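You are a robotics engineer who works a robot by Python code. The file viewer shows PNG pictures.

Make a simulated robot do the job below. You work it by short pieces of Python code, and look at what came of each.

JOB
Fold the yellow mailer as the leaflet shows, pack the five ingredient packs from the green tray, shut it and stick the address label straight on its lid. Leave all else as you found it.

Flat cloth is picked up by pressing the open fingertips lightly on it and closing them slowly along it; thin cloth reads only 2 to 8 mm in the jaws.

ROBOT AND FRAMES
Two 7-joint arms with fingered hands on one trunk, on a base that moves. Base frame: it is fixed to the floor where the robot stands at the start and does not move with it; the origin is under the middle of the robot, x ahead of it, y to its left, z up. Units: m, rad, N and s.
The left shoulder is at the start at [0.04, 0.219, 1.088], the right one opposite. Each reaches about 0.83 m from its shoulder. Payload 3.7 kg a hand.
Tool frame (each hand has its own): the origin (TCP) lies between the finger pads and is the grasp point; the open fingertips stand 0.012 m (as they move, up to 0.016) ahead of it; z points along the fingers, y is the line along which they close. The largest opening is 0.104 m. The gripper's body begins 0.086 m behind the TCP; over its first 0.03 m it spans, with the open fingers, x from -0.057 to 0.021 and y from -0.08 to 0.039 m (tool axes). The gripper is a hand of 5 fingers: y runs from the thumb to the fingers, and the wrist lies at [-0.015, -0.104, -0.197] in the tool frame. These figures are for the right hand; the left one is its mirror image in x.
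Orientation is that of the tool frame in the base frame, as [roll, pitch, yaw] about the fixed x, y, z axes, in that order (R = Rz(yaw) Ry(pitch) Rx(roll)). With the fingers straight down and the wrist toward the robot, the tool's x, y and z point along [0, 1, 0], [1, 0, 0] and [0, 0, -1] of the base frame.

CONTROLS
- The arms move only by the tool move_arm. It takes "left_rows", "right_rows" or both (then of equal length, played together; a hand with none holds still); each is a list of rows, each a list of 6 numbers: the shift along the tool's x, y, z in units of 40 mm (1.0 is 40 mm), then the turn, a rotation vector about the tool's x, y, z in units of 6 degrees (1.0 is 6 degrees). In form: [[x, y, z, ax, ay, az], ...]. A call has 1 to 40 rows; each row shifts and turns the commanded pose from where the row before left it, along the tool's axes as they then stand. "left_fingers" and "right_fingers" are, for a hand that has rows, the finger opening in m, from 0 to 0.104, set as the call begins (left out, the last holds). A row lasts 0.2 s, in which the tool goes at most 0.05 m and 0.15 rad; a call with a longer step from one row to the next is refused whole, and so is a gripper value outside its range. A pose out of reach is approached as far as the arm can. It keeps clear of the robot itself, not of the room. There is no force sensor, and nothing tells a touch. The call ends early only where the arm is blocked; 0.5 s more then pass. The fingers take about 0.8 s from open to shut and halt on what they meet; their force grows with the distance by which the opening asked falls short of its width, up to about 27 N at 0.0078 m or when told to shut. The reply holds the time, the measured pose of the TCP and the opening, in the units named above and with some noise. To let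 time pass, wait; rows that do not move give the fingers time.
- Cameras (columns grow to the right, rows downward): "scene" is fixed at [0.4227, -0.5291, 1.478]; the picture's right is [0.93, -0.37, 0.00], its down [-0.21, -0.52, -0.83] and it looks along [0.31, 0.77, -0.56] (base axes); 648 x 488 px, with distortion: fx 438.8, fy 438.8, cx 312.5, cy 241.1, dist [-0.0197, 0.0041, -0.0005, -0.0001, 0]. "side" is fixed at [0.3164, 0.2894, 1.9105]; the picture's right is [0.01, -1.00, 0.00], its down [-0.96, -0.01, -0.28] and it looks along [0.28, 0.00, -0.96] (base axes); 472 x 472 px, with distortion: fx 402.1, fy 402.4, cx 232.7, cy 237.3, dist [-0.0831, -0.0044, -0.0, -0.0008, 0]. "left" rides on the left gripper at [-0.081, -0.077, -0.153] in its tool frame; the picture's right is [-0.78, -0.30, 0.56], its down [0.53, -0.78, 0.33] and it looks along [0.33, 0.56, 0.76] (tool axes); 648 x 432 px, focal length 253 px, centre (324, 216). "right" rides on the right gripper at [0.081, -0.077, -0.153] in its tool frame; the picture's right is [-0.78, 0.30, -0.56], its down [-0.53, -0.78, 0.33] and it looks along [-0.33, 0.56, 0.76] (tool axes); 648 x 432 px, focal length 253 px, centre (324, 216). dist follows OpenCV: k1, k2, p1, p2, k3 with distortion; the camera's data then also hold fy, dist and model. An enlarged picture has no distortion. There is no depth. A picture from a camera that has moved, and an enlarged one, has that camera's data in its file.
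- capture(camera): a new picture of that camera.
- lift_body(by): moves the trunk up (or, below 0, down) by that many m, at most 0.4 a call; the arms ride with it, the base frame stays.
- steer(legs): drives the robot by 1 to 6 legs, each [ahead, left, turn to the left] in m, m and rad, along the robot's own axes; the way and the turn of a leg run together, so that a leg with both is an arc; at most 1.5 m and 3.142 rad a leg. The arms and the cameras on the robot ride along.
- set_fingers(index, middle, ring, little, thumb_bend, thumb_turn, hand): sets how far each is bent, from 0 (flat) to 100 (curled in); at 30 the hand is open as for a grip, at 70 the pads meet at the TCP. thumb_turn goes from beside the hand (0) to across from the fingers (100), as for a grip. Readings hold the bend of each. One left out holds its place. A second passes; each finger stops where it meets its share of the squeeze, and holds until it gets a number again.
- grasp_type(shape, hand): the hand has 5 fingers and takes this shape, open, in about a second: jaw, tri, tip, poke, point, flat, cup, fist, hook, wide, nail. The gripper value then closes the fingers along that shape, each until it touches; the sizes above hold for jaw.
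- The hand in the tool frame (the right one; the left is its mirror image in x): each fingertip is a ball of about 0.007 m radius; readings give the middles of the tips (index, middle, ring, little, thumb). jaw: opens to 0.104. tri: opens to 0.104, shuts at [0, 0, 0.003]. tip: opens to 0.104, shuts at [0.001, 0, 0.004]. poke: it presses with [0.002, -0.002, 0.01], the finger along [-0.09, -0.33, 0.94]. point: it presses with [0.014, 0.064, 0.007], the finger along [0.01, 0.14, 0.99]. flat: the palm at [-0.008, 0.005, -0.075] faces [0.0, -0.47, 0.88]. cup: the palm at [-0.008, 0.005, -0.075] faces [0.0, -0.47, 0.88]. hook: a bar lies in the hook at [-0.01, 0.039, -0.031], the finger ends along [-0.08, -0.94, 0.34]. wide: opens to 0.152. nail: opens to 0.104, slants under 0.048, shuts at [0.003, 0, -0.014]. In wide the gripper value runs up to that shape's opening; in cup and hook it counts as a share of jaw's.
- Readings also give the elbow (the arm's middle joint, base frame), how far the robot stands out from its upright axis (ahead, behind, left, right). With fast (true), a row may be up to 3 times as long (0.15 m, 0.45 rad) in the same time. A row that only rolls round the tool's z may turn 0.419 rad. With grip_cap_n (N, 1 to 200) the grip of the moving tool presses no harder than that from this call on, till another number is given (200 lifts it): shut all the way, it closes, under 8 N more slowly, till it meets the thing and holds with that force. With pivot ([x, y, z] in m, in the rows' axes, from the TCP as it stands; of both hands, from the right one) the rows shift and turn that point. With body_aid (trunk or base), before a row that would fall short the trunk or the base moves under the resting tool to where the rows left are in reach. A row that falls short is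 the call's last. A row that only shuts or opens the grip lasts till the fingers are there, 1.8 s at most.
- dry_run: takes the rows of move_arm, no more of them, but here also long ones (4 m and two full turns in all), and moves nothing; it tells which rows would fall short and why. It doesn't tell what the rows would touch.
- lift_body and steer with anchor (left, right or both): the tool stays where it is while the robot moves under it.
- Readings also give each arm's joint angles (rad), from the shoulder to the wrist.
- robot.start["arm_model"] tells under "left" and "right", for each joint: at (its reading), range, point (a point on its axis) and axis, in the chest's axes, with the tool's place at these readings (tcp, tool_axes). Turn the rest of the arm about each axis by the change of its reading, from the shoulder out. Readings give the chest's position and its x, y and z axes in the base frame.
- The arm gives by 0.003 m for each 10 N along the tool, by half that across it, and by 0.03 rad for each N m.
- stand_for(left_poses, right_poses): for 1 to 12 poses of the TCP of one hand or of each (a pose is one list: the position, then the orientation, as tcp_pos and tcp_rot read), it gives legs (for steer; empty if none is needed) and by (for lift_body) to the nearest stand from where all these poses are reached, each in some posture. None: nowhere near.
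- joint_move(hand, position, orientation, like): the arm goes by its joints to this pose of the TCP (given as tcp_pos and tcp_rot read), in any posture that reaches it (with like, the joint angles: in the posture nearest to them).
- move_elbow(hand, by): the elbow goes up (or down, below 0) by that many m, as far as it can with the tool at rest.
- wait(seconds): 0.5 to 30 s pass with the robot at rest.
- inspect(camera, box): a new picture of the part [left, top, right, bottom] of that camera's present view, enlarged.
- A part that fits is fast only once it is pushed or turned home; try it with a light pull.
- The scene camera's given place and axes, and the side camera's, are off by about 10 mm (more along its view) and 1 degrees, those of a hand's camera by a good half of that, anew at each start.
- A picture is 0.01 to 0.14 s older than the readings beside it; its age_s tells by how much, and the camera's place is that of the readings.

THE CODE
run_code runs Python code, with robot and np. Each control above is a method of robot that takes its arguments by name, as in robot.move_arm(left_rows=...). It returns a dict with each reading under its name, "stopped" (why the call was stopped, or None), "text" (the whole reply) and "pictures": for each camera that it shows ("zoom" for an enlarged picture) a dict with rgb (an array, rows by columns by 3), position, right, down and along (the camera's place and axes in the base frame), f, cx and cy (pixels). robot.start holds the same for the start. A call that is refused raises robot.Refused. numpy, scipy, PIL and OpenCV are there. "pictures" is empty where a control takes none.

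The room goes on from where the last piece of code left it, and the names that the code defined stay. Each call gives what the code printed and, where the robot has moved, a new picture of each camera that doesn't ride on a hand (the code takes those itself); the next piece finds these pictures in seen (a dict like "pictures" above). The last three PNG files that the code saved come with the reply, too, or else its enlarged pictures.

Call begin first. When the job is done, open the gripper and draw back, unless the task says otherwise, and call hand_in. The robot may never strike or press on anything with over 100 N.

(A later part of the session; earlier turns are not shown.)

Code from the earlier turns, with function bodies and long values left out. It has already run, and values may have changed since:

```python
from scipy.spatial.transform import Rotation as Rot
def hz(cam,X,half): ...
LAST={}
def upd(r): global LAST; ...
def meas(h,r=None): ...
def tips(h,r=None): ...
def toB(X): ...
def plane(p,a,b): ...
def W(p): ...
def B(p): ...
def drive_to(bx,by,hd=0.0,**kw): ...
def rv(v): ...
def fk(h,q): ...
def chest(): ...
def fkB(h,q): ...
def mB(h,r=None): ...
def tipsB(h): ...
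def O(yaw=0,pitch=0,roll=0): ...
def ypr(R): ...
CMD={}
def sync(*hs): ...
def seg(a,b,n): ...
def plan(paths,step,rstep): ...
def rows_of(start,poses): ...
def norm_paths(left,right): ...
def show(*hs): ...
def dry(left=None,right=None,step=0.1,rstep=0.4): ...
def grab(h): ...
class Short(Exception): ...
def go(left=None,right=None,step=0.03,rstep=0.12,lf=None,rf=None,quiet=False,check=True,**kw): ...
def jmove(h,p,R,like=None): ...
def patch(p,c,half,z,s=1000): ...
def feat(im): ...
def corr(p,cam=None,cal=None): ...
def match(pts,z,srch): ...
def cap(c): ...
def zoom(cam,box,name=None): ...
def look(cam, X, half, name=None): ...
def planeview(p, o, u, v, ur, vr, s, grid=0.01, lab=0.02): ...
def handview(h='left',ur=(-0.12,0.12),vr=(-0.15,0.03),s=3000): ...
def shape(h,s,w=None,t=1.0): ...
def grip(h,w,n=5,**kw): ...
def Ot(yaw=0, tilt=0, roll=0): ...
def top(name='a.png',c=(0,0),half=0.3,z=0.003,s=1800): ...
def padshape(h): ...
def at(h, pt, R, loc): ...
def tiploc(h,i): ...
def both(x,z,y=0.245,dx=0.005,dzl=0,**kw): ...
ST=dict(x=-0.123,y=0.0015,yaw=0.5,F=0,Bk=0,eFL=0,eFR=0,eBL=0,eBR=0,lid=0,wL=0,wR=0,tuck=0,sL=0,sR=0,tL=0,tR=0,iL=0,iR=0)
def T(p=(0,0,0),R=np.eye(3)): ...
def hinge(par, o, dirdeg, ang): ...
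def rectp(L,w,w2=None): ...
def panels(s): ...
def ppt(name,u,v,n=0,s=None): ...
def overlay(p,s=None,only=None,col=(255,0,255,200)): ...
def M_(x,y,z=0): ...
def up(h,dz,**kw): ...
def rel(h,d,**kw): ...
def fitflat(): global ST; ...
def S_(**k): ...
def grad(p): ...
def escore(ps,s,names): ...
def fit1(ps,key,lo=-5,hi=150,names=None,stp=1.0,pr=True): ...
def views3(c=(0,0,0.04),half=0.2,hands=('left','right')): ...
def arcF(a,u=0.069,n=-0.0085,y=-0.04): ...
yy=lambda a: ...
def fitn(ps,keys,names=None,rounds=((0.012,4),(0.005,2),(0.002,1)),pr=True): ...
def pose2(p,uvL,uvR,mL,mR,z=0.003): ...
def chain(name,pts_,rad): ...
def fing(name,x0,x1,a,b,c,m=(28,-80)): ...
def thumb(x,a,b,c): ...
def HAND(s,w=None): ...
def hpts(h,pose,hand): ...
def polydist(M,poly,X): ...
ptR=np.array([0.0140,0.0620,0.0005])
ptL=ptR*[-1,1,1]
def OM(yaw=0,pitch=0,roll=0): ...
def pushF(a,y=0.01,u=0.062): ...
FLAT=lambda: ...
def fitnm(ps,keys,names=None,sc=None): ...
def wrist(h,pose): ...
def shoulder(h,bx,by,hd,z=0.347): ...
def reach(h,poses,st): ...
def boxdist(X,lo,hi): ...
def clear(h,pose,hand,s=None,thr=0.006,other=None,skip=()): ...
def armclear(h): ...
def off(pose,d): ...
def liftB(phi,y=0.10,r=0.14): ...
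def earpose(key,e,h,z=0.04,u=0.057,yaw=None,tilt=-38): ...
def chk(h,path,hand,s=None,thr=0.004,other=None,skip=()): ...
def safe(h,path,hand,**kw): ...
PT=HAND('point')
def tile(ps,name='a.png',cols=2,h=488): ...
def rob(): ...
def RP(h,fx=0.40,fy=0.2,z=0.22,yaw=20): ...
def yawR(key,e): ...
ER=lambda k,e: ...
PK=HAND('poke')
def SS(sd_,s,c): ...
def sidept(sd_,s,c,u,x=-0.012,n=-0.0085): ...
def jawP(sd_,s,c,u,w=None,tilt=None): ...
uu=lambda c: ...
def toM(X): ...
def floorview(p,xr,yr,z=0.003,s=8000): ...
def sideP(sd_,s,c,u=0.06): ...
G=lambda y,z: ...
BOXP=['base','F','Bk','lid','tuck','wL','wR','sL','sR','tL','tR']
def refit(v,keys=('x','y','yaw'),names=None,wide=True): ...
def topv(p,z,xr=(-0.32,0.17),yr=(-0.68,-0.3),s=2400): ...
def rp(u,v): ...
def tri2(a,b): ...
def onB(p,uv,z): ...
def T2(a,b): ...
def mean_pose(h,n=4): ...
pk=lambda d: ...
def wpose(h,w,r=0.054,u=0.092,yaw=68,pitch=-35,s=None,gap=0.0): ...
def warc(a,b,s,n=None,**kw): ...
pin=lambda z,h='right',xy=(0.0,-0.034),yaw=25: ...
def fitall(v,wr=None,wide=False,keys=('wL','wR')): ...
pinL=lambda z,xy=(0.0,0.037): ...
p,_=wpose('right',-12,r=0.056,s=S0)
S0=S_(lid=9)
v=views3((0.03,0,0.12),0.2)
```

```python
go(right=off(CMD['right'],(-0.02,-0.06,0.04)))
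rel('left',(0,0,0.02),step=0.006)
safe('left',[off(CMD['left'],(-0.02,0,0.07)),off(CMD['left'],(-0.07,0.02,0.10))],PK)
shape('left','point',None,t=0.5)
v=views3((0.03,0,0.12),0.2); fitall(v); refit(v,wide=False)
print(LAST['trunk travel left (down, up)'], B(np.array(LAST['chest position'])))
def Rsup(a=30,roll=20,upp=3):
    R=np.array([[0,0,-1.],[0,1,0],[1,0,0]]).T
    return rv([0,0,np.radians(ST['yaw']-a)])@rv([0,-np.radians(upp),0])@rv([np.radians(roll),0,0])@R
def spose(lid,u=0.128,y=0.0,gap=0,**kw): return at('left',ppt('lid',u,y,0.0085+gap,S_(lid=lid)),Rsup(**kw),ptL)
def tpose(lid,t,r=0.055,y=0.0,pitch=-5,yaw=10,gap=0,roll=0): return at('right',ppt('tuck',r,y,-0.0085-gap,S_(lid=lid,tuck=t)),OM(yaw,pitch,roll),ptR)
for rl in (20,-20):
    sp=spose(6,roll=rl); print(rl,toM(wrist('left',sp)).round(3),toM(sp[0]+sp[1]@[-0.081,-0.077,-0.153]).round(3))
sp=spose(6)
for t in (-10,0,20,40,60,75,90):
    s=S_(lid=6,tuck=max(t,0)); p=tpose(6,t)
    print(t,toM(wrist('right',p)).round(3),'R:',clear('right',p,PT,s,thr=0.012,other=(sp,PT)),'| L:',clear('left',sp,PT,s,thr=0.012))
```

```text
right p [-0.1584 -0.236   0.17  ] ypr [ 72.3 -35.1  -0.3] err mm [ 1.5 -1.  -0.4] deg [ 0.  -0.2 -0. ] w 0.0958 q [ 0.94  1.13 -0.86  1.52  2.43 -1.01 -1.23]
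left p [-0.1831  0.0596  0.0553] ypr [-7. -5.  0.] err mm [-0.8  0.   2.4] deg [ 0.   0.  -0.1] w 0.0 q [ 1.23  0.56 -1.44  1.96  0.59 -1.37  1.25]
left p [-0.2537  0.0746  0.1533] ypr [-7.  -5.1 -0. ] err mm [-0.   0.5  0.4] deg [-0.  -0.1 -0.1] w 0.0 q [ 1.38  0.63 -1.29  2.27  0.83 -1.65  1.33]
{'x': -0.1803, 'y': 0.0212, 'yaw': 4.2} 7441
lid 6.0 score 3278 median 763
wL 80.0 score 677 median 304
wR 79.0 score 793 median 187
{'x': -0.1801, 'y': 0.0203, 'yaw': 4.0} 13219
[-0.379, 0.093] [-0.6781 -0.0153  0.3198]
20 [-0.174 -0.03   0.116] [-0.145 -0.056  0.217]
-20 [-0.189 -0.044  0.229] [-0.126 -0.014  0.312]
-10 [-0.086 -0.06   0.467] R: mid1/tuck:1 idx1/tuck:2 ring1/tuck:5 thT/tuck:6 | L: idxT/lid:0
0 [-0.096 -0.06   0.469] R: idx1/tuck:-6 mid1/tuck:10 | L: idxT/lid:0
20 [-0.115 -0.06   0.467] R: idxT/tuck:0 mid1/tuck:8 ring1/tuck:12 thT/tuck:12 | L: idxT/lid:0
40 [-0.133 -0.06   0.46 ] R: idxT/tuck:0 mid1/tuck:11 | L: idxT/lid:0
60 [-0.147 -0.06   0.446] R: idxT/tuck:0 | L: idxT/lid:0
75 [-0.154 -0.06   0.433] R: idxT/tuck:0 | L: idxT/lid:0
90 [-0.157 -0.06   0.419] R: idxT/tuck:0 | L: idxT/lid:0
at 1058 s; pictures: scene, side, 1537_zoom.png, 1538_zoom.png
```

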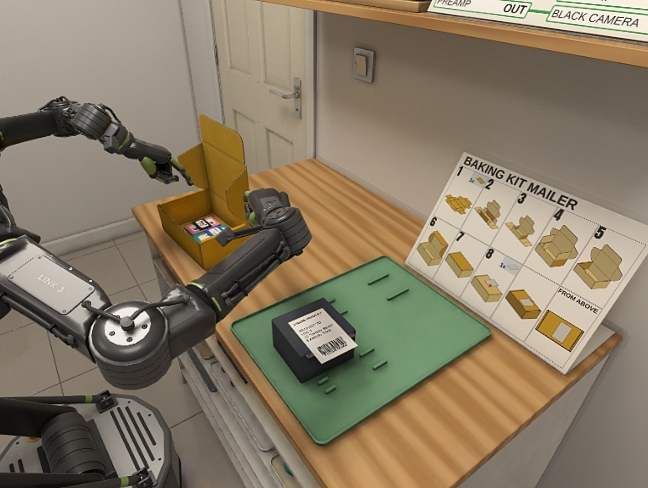

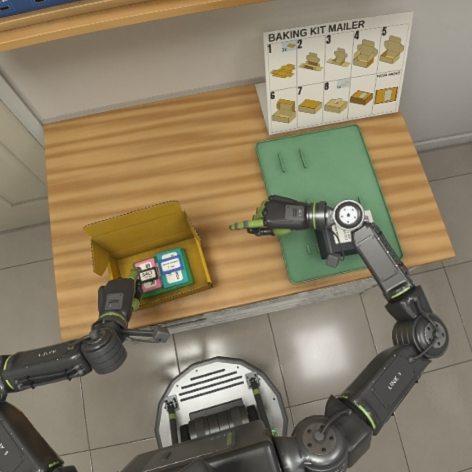

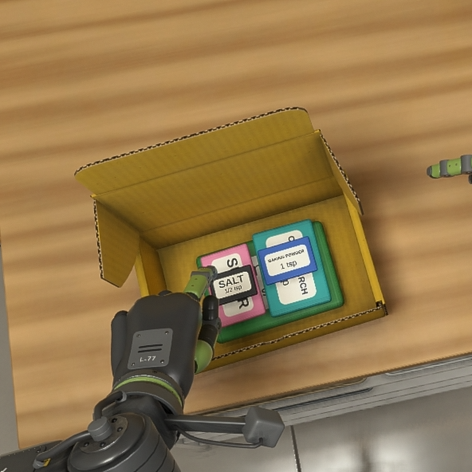

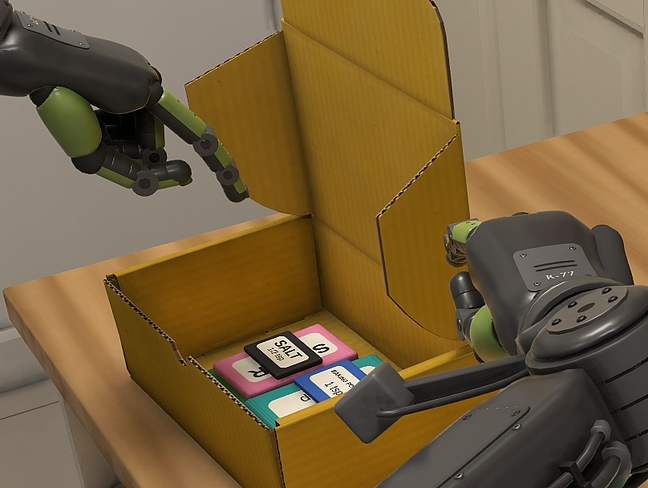

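```python
go(left=off(CMD['left'],(-0.03,0.0,0.02)),right=off(CMD['right'],(-0.03,0,0.05)))
drive_to(-0.65,-0.012,np.radians(3.5)); sync()
upd(robot.lift_body(by=0.03)); sync(); show()
sp=spose(6,roll=12)
PL=[off(spose(6,roll=45),(-0.10,0.05,0.02)),off(sp,(-0.05,0.01,0)),spose(6,roll=12,gap=0.008)]
print(chk('left',PL,PT))
dry(left=PL)
t0=tpose(6,-14,pitch=0)
PR=[off(tpose(6,-14,pitch=-15,yaw=40),(-0.06,-0.2,0.06)),off(t0,(0,-0.05,0.06)),off(t0,(0,0,0.04)),t0]
print(chk('right',PR,PT,thr=0.002))
dry(right=PR+[tpose(6,t,pitch=-t/8) for t in(20,40,60,80)]+[tpose(l,100,r=0.048,pitch=-10-l*0.4) for l in (6,25,45,68)])
```

```text
left p [-0.2858  0.0736  0.1738] ypr [-7. -5.  0.] err mm [-2.2  1.6  0.9] deg [ 0.   0.  -0.1] w 0.0 q [ 1.42  0.61 -1.24  2.36  0.9  -1.76  1.4 ]
right p [-0.1897 -0.2386  0.2197] ypr [ 72.3 -35.   -0.1] err mm [ 0.2 -1.4 -0.7] deg [ 0.  -0.1  0.1] w 0.0958 q [ 0.97  1.24 -0.81  1.67  2.45 -1.   -1.1 ]
robot at [-0.6554 -0.0121] 3.0400382556429517
left p [-0.2551  0.0777  0.2039] ypr [-6.9 -4.8  0.1] err mm [0. 0. 0.] deg [0. 0. 0.] w 0.0 q [ 1.42  0.61 -1.24  2.36  0.9  -1.76  1.4 ]
right p [-0.158  -0.2353  0.2513] ypr [ 72.2 -35.2  -0.1] err mm [0. 0. 0.] deg [0. 0. 0.] w 0.0958 q [ 0.98  1.24 -0.82  1.66  2.45 -1.   -1.1 ]
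True
left hand would fall short: row 2, 3, 4, 5, 6 (row 2: joint 4 at its end (1 is at the shoulder); short by 0.01 m and 0.314 rad; another posture of the arm reaches the last pose; with body_aid the robot looks for a place from which the rows are in reach)
left fingertips at the last pose, as now bent (base frame): [[0.578, 0.514, 1.029], [0.51, 0.464, 0.989], [0.506, 0.465, 0.972], [0.504, 0.47, 0.961], [0.545, 0.489, 1.025]]
  row 25 of 26 mid1/tuck:-2 thT/tuck:1
False
every row is in reach
right fingertips at the last pose, as now bent (base frame): [[0.451, 0.475, 0.921], [0.382, 0.411, 0.924], [0.384, 0.395, 0.927], [0.389, 0.384, 0.93], [0.413, 0.459, 0.923]]
at 1062 s; pictures: scene, side
```

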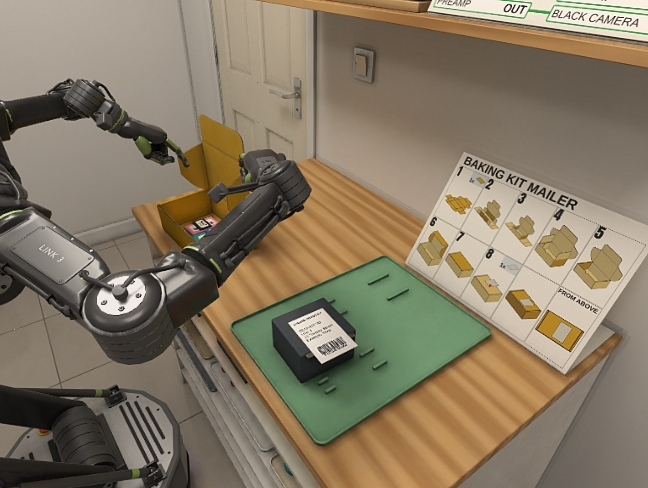

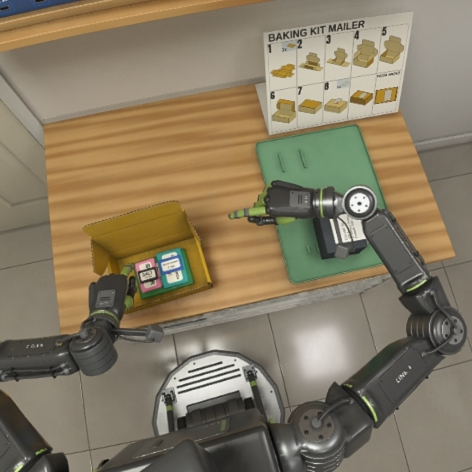

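```python
print(toM(tipsB('left')[0]))
from scipy.spatial.transform import Slerp
def about(h,p0,p1,R1,loc,n=6):
    R0_=CMD[h][1]; sl=Slerp([0,1],Rot.from_matrix([R0_,R1]))
    return [at(h,np.array(p0)+(np.array(p1)-np.array(p0))*a,sl(a).as_matrix(),loc) for a in np.linspace(0,1,n+1)]
PL=about('left',M_(0.04,0.01,0.2),M_(0.05,0.0,0.21),Rsup(roll=12),ptL)+[spose(6,roll=12,gap=0.006)]
print(chk('left',PL,PT)); dry(left=PL)
t0=tpose(6,-9,r=0.061,pitch=0)
PR=[off(tpose(6,-14,pitch=-15,yaw=40),(-0.06,-0.2,0.06)),off(t0,(0,-0.05,0.06)),off(t0,(0,0,0.04)),t0]
print(chk('right',PR,PT,thr=0.002))
```

```text
[-0.0114  0.0372  0.2096]
True
every row is in reach
left fingertips at the last pose, as now bent (base frame): [[0.58, 0.515, 1.029], [0.512, 0.465, 0.989], [0.508, 0.466, 0.972], [0.505, 0.47, 0.961], [0.547, 0.489, 1.025]]
True
at 1062 s; pictures: scene, side
```

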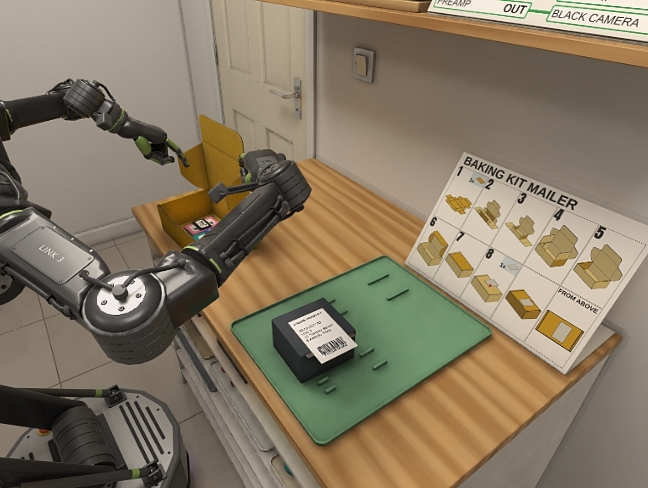

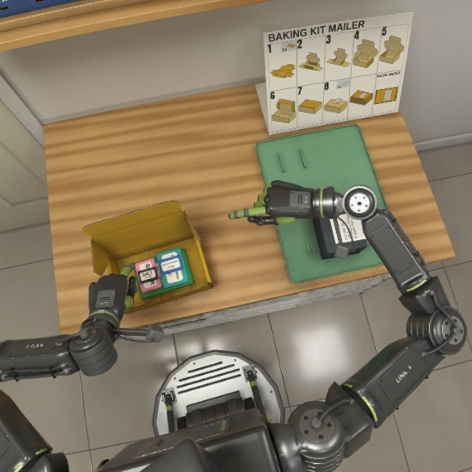

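```python
go(left=PL,step=0.02,rstep=0.1)
armclear('left')
go(right=PR[:3])
armclear('right')
v=views3((0.04,0,0.2),0.2); fitall(v)
tile([overlay(p,only=BOXP) for p in v],'a.png')
```

```text
left p [-0.145  -0.0284  0.1823] ypr [ 64.6 -12.  -93.3] err mm [ 0.2 -0.5 -0.6] deg [-0.1 -0.2 -0. ] w 0.0 q [ 0.68  0.17 -1.39  1.8  -1.04 -1.57  2.85]
left elbow [-0.42   0.253  0.106] wrist [-0.363 -0.033  0.136] {'table': 0.085}
right p [-0.1498  0.0003  0.3307] ypr [13.8 -0.2  0.1] err mm [-0.7  2.5 -0.7] deg [ 0.2 -0.2 -0.1] w 0.0958 q [ 1.78  0.37 -1.25  1.7   1.22 -1.66  1.08]
right elbow [-0.297 -0.31   0.418] wrist [-0.247 -0.043  0.527] {}
{'x': -0.1795, 'y': 0.0203, 'yaw': 5.2} 4809
lid 5.5 score 2140 median 533
wL 79.0 score 813 median 223
wR 77.0 score 534 median 149
at 1073 s; pictures: scene, side, a.png
```

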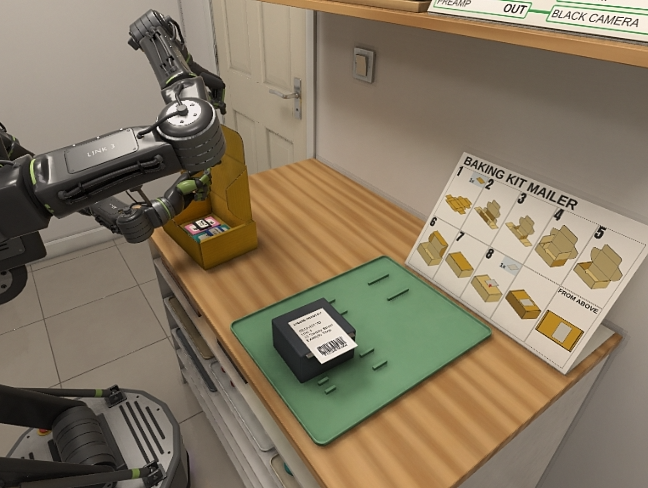

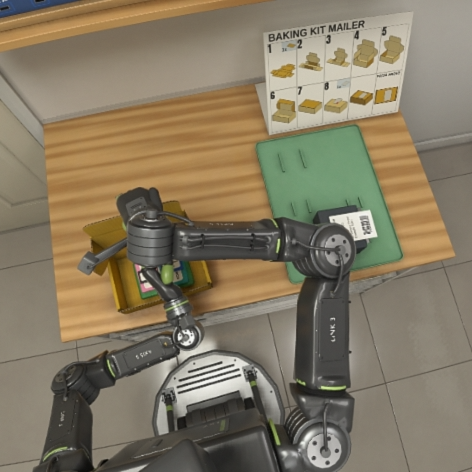

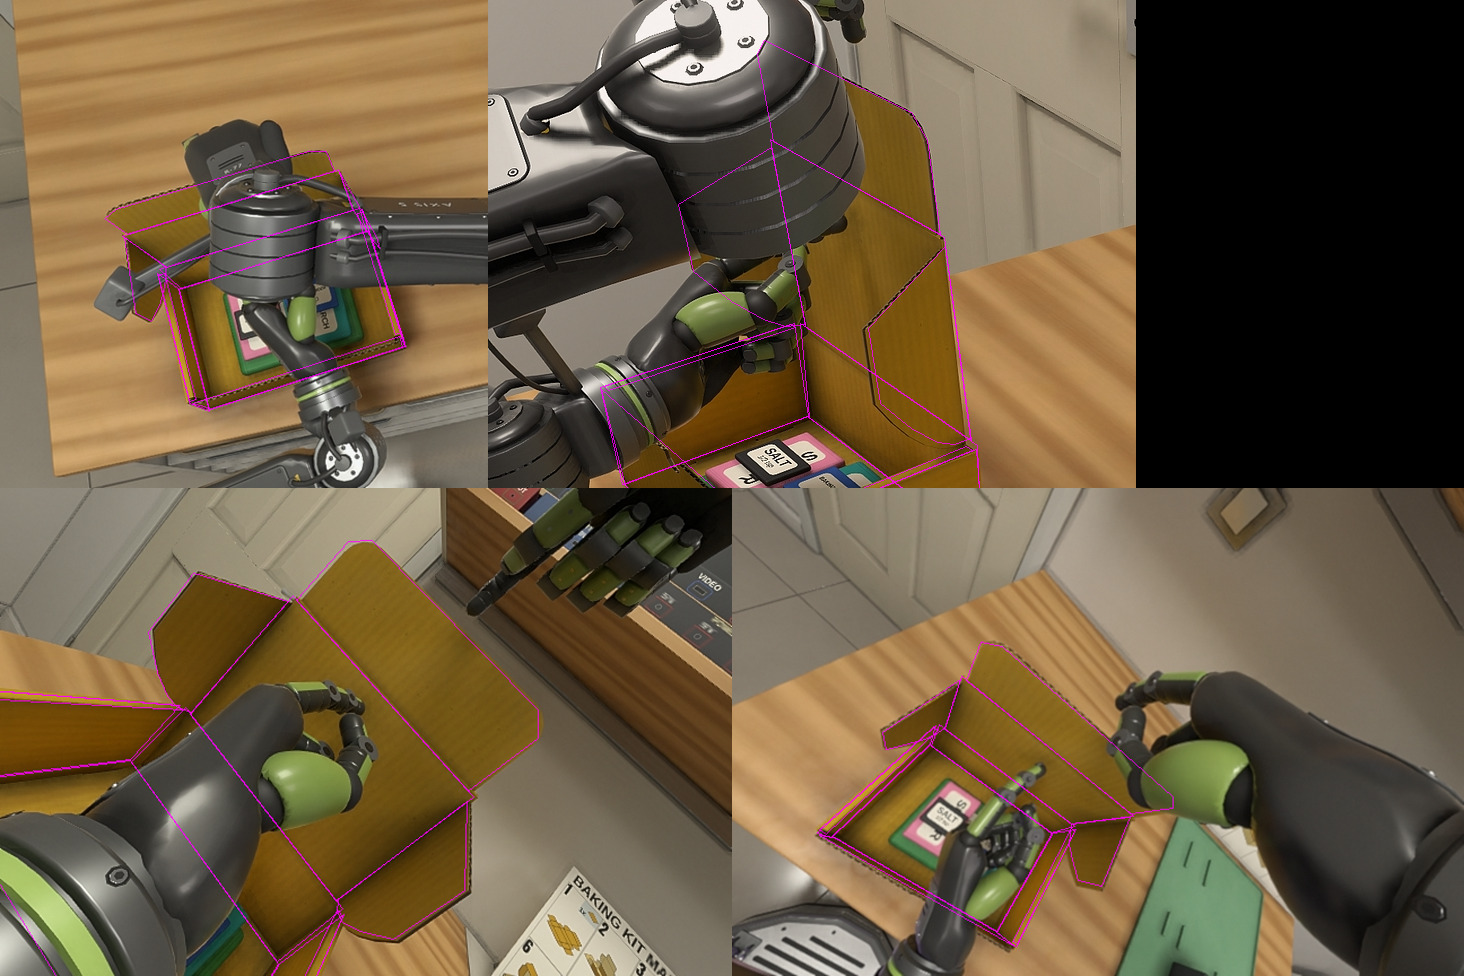

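```python
ST.update(x=-0.1801,y=0.0205,yaw=4.3,lid=6,wL=80,wR=79)
go(right=t0,step=0.01)
go(right=[tpose(8.5,t,r=0.060,pitch=-max(t,0)/8) for t in (0,8,16,24,32,38)],step=0.008)
v=views3((0.04,0,0.2),0.2)
def fitT(v):
    refit(v,names=['base','F','sL','sR','tL','tR'],wide=False)
    fit1(v,'lid',ST['lid']-15,ST['lid']+35,names=['lid','wL','wR'],stp=0.5)
    fit1(v,'tuck',-5,140)
fitT(v)
print((np.linalg.inv(panels(ST)['tuck'][0])@np.r_[tipsB('right')[0],1]).round(4),(np.linalg.inv(panels(ST)['lid'][0])@np.r_[tipsB('left')[0],1]).round(4))
tile([overlay(p,only=BOXP) for p in v],'a.png')
```

```text
right p [-0.1486 -0.0016  0.2903] ypr [13.9 -0.2  0.1] err mm [ 0.4  0.5 -1.1] deg [ 0.2 -0.2 -0. ] w 0.0958 q [ 1.7   0.39 -1.28  1.76  1.15 -1.62  1.12]
right p [-0.2045 -0.0049  0.2745] ypr [14.2 -5.   0.4] err mm [ 0.6  1.1 -1.1] deg [ 0.5 -0.2 -0.1] w 0.0 q [ 1.69  0.45 -1.3   2.06  1.09 -1.66  1.33]
{'x': -0.1565, 'y': 0.0225, 'yaw': 2.5} 4301
lid 18.5 score 2744 median 1064
tuck 21.0 score 695 median 188
[ 0.0616  0.0014 -0.0095  1.    ] [ 0.1345 -0.001   0.0119  1.    ]
at 1077 s; pictures: scene, side, a.png
```

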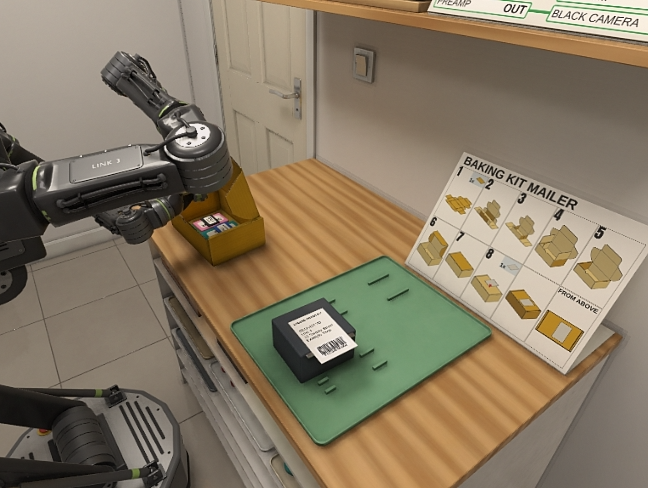

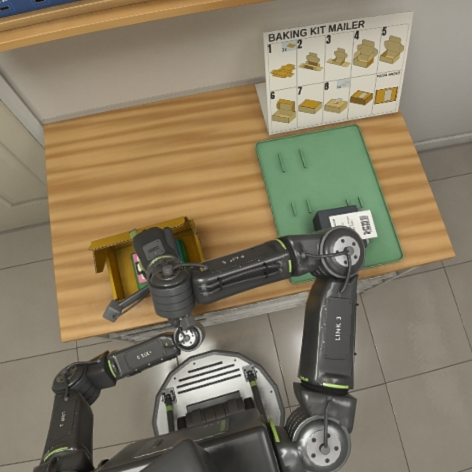

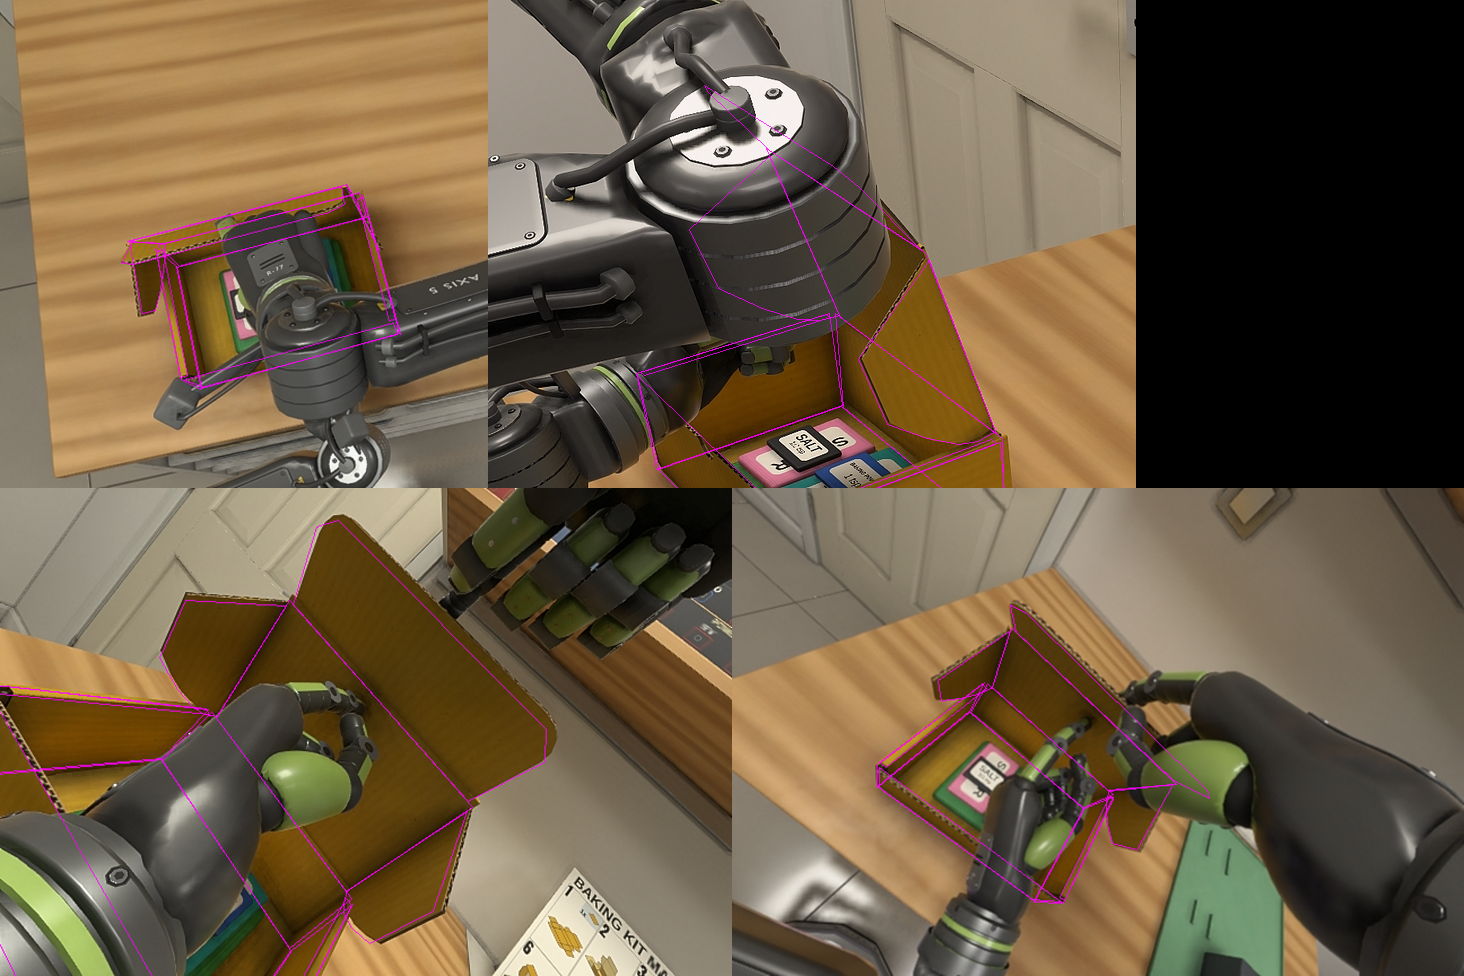

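```python
fitnm(v,['x','y','yaw','lid','tuck','wL','wR'],names=BOXP+['wL','wR'])
def loc_in(name,h): return (np.linalg.inv(panels(ST)[name][0])@np.r_[tipsB(h)[0],1])[:3].round(4)
print(loc_in('tuck','right'),loc_in('lid','left'))
l0=ST['lid']; tt=ST['tuck']
go(right=[tpose(l0,t,r=0.060,pitch=-5-(t-tt)/10,yaw=12) for t in (tt+6,tt+14,tt+22,tt+28)],step=0.008)
v=views3((0.03,0,0.2),0.2); fitT(v); fitnm(v,['x','y','yaw','lid','tuck'],names=BOXP+['wL','wR'])
print(loc_in('tuck','right'),loc_in('lid','left'))
tile([overlay(p,only=BOXP+['wL','wR']) for p in v],'a.png')
```

```text
{'x': -0.1563, 'y': 0.0227, 'yaw': 2.5, 'lid': 18.5, 'tuck': 21.0, 'wL': 79.9, 'wR': 78.9} 9621
[ 0.0618  0.0012 -0.0092] [ 0.1345 -0.0012  0.0122]
right p [-0.2204 -0.0065  0.2539] ypr [14.4 -8.1  0.3] err mm [1.1 0.2 2.1] deg [ 0.3 -0.2 -0.1] w 0.0958 q [ 1.65  0.47 -1.34  2.18  0.99 -1.67  1.42]
{'x': -0.154, 'y': 0.0224, 'yaw': 2.1} 4655
lid 19.982248569153917 score 2874 median 1022
tuck 40.0 score 1025 median 207
{'x': -0.154, 'y': 0.0225, 'yaw': 2.2, 'lid': 20.0, 'tuck': 40.0} 10202
[ 0.0611  0.001  -0.0048] [0.1352 0.0011 0.0098]
at 1079 s; pictures: scene, side, a.png
```

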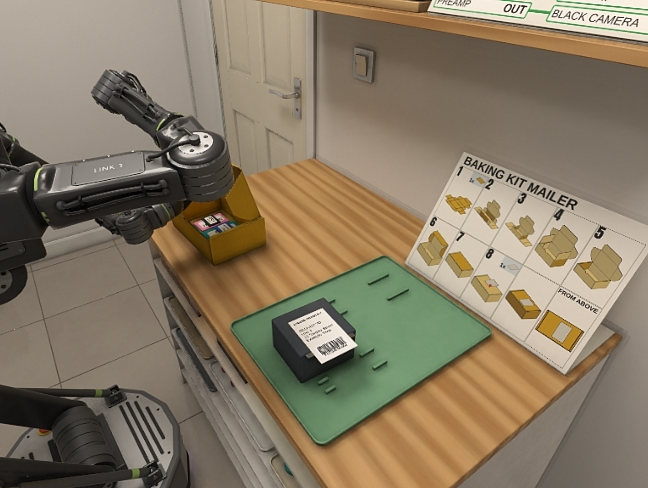

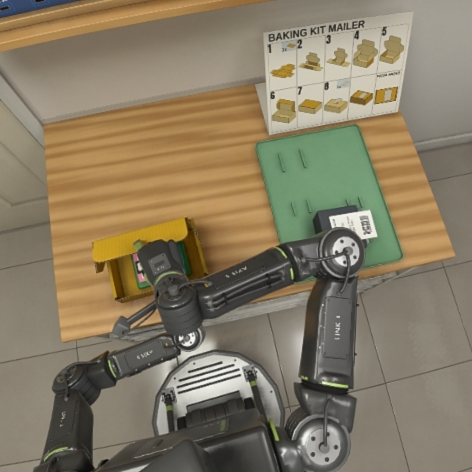

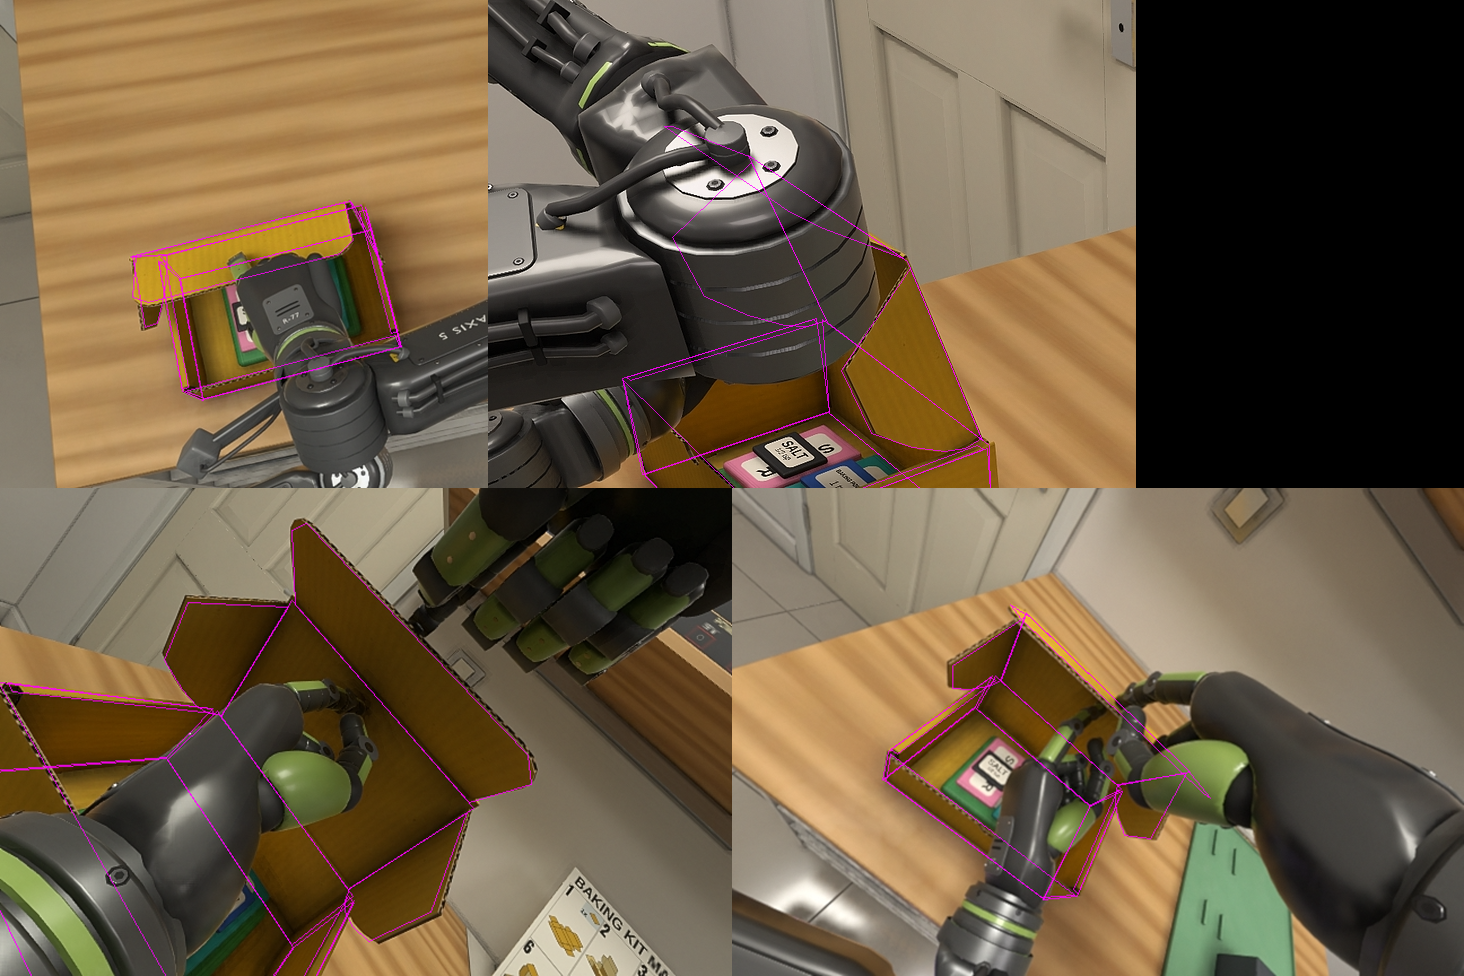

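```python
l0=ST['lid']
Rl=CMD['left'][1]; tipL=CMD['left'][0]+Rl@ptL
dl=ppt('lid',0.11,0)-ppt('lid',0.135,0)
A=np.linspace(0,1,6)[1:]
go(left=[at('left',tipL+dl*a,Rl,ptL) for a in A],right=[tpose(l0,46+26*a,r=0.058,pitch=-8-3*a,yaw=12) for a in A],step=0.008)
v=views3((0.03,0,0.18),0.2); fitT(v); fitnm(v,['x','y','yaw','lid','tuck'],names=BOXP+['wL','wR'])
print(loc_in('tuck','right'),loc_in('lid','left'))
print(clear('left',CMD['left'],PT,S_(tuck=92),thr=0.012),'|',clear('left',CMD['left'],PT,thr=0.012))
tile([overlay(p,only=BOXP+['wL','wR']) for p in v],'a.png')
```

```text
left p [-0.1402 -0.0278  0.1601] ypr [ 65.  -12.2 -93.7] err mm [-2.2 -0.2  1.1] deg [-0.  -0.6  0.2] w 0.0002 q [ 0.66  0.16 -1.41  1.71 -1.07 -1.56  2.93]
right p [-0.2307 -0.0046  0.2248] ypr [ 13.8 -11.4   0.4] err mm [-0.6  2.3  1.5] deg [ 0.4 -0.3 -0.4] w 0.0958 q [ 1.59  0.47 -1.4   2.27  0.84 -1.68  1.51]
{'x': -0.1522, 'y': 0.0222, 'yaw': 2.0} 4720
lid 19.988667491887853 score 3174 median 1066
tuck 69.0 score 1076 median 314
{'x': -0.1523, 'y': 0.0223, 'yaw': 2.0, 'lid': 20.3, 'tuck': 68.6} 10765
[ 0.0606  0.0027 -0.0077] [0.1137 0.0037 0.0101]
idxT/lid:1 | idxT/lid:1
at 1080 s; pictures: scene, side, a.png
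```

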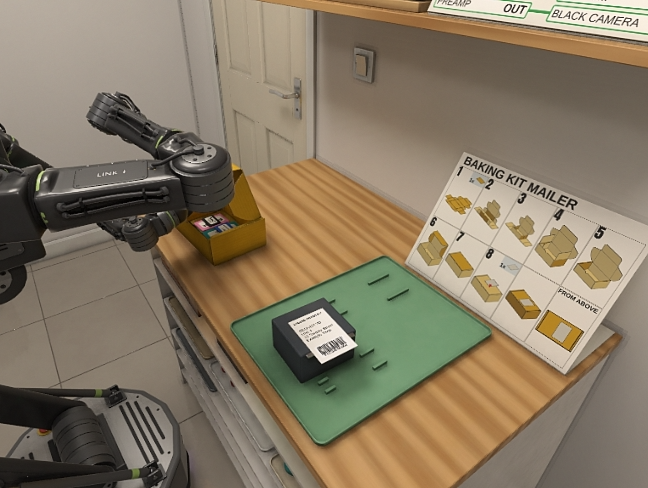

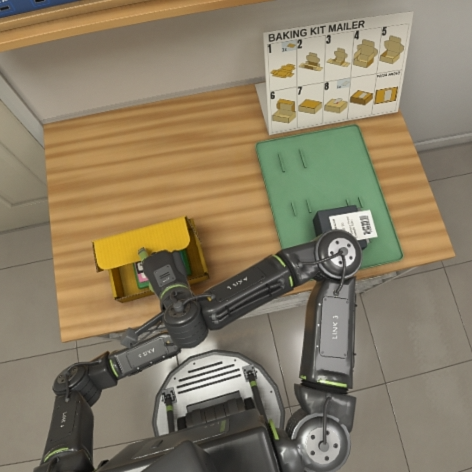

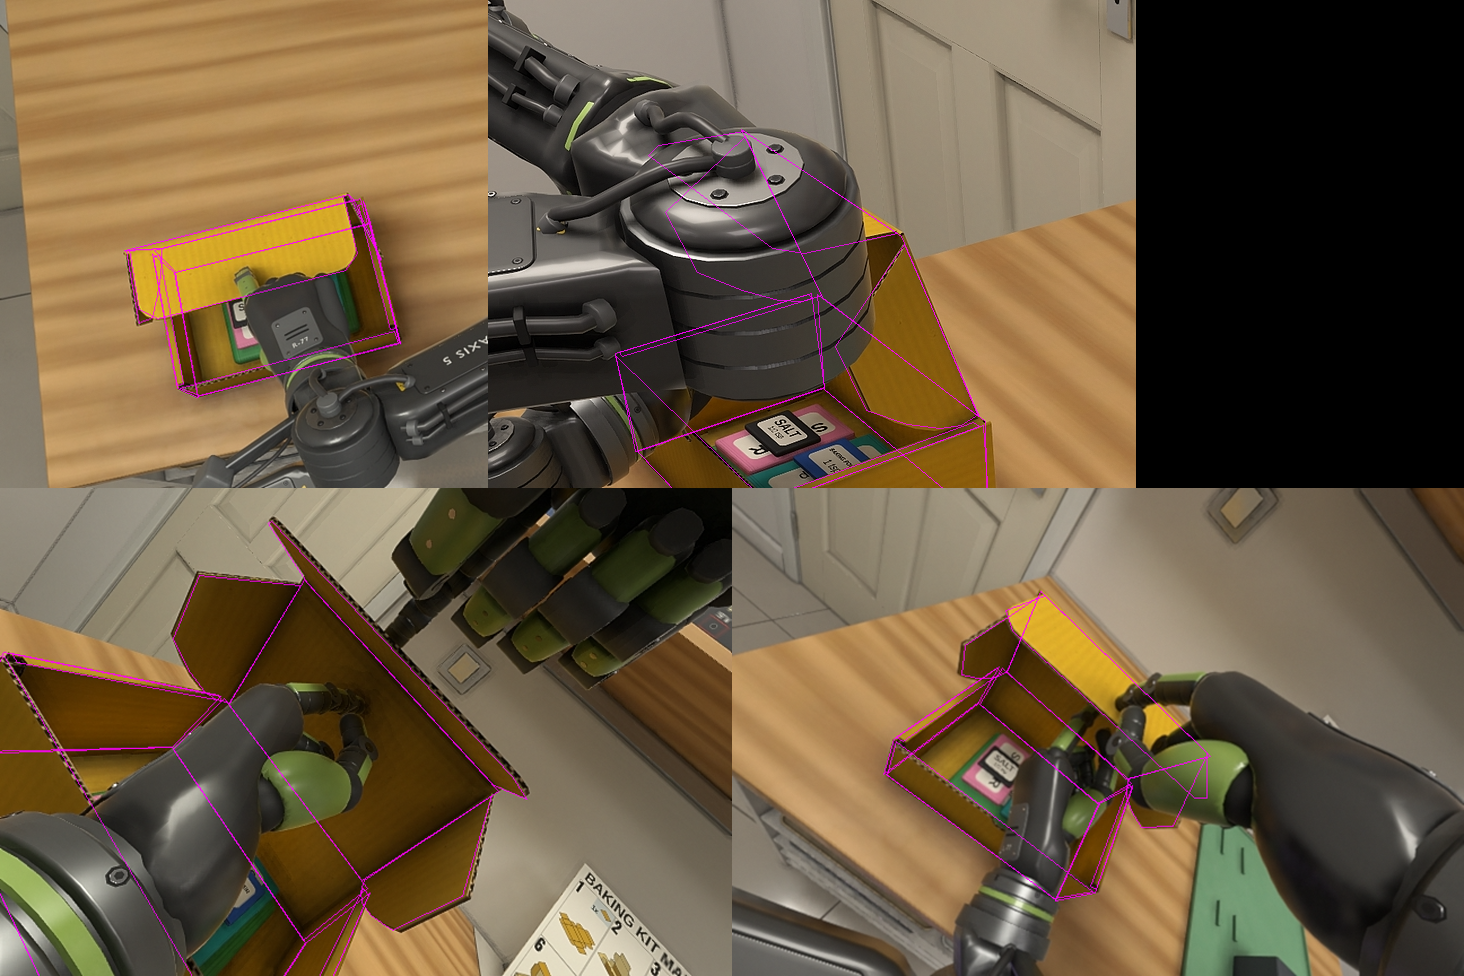

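```python
l0=ST['lid']
P=[tpose(l0,t,r=0.056,pitch=-11-(t-70)/6,yaw=12) for t in (76,82,87,91)]
print(clear('right',P[-1],PT,S_(tuck=91),thr=0.02,other=(CMD['left'],PT)))
go(right=P,step=0.008)
v=views3((0.03,0,0.18),0.2); fitT(v)
print(loc_in('tuck','right'),loc_in('lid','left'))
go(right=[tpose(l0,t,r=0.058,pitch=-12,yaw=12) for t in (80,70,60,50)]+[tpose(l0-5,45,r=0.058,pitch=-12,yaw=12,gap=0.02)],step=0.012)
upd(robot.wait(seconds=0.5))
v=views3((0.03,0,0.18),0.2); fitT(v); fitnm(v,['x','y','yaw','lid','tuck','wL','wR'],names=BOXP+['wL','wR'])
tile([overlay(p,only=BOXP+['wL','wR']) for p in v],'a.png')
```

```text
idxT/tuck:0
right p [-0.2274 -0.0068  0.202 ] ypr [ 13.8 -15.    0.2] err mm [-0.9 -0.2  1.6] deg [ 0.3 -0.4 -0.2] w 0.0958 q [ 1.55  0.48 -1.49  2.31  0.7  -1.66  1.56]
{'x': -0.1533, 'y': 0.0211, 'yaw': 2.6} 4586
lid 19.28425380933584 score 3018 median 1104
tuck 90.0 score 984 median 278
[ 0.0602  0.0011 -0.0091] [0.1091 0.002  0.0111]
right p [-0.1926 -0.0064  0.2695] ypr [ 14.6 -12.    0.1] err mm [ 0.   0.6 -1.6] deg [0.  0.1 0. ] w 0.0 q [ 1.68  0.49 -1.35  2.13  0.95 -1.61  1.37]
{'x': -0.1518, 'y': 0.022, 'yaw': 1.8} 5344
lid 9.78425380933584 score 3290 median 1147
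tuck 56.0 score 1101 median 241
{'x': -0.1519, 'y': 0.0219, 'yaw': 2.2, 'lid': 9.8, 'tuck': 56.7, 'wL': 79.3, 'wR': 78.3} 12216
at 1084 s; pictures: scene, side, a.png
```

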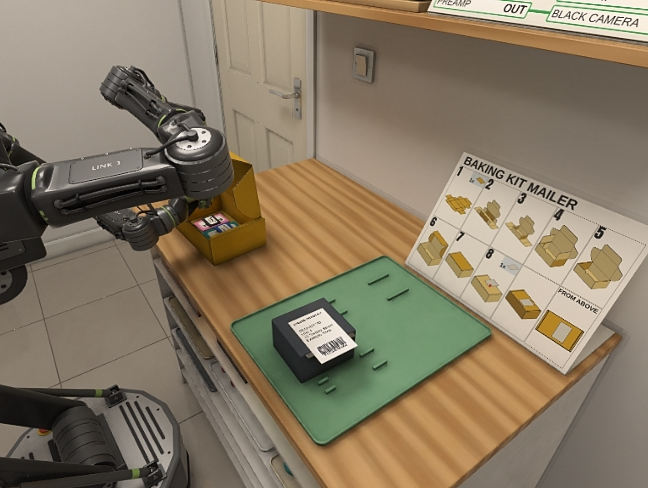

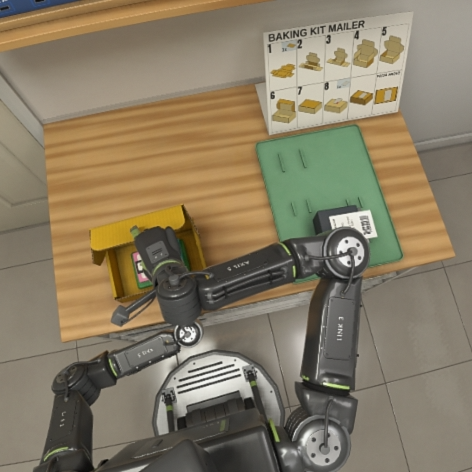

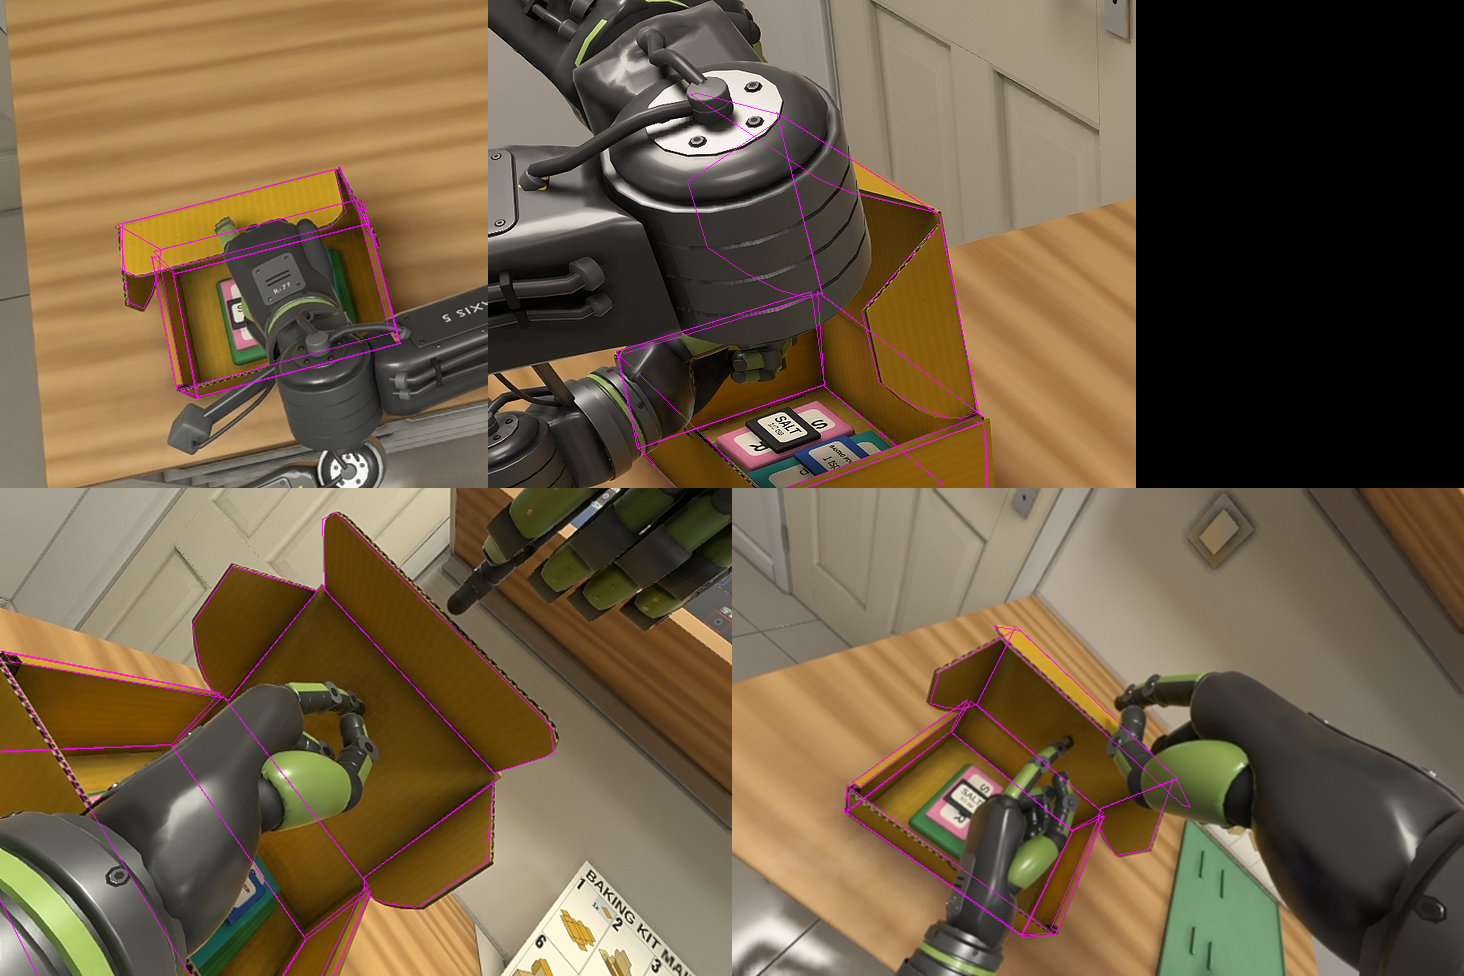

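```python
def lpose(lid,u=0.09,y=0.03,yaw=-80,pitch=-15,gap=0): return at('left',ppt('lid',u,y,-0.0085-gap,S_(lid=lid)),OM(yaw,pitch),ptL)
def seq(l):
    t=np.interp(l,[10,20,45,56,70],[70,82,90,107,107])
    return dict(l=l,t=t,L=lpose(l,u=np.interp(l,[10,45,70],[0.095,0.085,0.07]),yaw=np.interp(l,[10,40,70],[-85,-78,-70])),R=tpose(l,t,r=0.046,y=0.0,pitch=np.interp(l,[10,45,70],[-12,-25,-38]),yaw=15))
for l in (10,20,30,45,56,63,70):
    q=seq(l); s=S_(lid=l,tuck=q['t'],wL=88,wR=88)
    print(l,round(q['t']),wrist('left',q['L']).round(2),'tip',toM(ppt('tuck',0.075,0,0,s)).round(3),'L:',clear('left',q['L'],PT,s,thr=0.012),'| R:',clear('right',q['R'],PT,s,thr=0.012,other=(q['L'],PT)))
tipL=CMD['left'][0]+CMD['left'][1]@ptL
PL=[at('left',M_(-0.02,0.03,0.185),CMD['left'][1],ptL),at('left',M_(-0.045,0.13,0.185),CMD['left'][1],ptL),at('left',M_(-0.04,0.2,0.19),CMD['left'][1],ptL)]
PL+=about('left',M_(-0.01,0.22,0.2),M_(0.05,0.22,0.2),OM(-70,-25),ptL)
PL+=[off(lpose(10,u=0.095,yaw=-80,gap=0.02),(0,0.13,0)),lpose(10,u=0.095,yaw=-85,gap=0.012)]
print(chk('left',PL,PT)); dry(left=PL)
```

```text
10 70 [-0.07  0.27  0.33] tip [-0.01   0.     0.247] L: th1/lid:-11 th1/wL:-9 idxT/lid:0 idx0/tuck:5 palm0/lid:11 palm0/tuck:11 th0/tuck:12 | R: idxT/tuck:0
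20 82 [-0.1   0.27  0.32] tip [-0.037  0.     0.213] L: th1/lid:-11 th1/wL:-9 idxT/lid:0 | R: idxT/tuck:0
30 85 [-0.12  0.27  0.31] tip [-0.056 -0.     0.187] L: th2/lid:-9 th1/wL:-8 idxT/lid:0 | R: idxT/tuck:0
45 90 [-0.15  0.26  0.3 ] tip [-0.075  0.     0.143] L: th2/lid:-6 th1/wL:-4 idxT/lid:0 | R: idxT/tuck:0
56 107 [-0.17  0.26  0.28] tip [-0.064 -0.     0.102] L: th2/lid:-4 idxT/lid:0 th1/wL:0 | R: idxT/tuck:0
63 107 [-0.18  0.26  0.27] tip [-0.065  0.     0.084] L: th2/lid:-1 idxT/lid:0 th1/wL:3 | R: idxT/tuck:0
70 107 [-0.19  0.26  0.27] tip [-0.065 -0.     0.066] L: idxT/lid:0 th2/lid:2 th1/wL:7 | R: idxT/tuck:0 idxT/F:7
  row 56 of 59 th2/lid:3 th2/wL:3
  row 57 of 59 th1/lid:1 th1/wL:1
  row 58 of 59 th1/lid:0 th1/wL:0
False
every row is in reach
left fingertips at the last pose, as now bent (base frame): [[0.628, 0.558, 0.999], [0.621, 0.642, 1.037], [0.634, 0.652, 1.041], [0.645, 0.656, 1.045], [0.612, 0.591, 1.017]]
at 1084 s; pictures: scene, side
```

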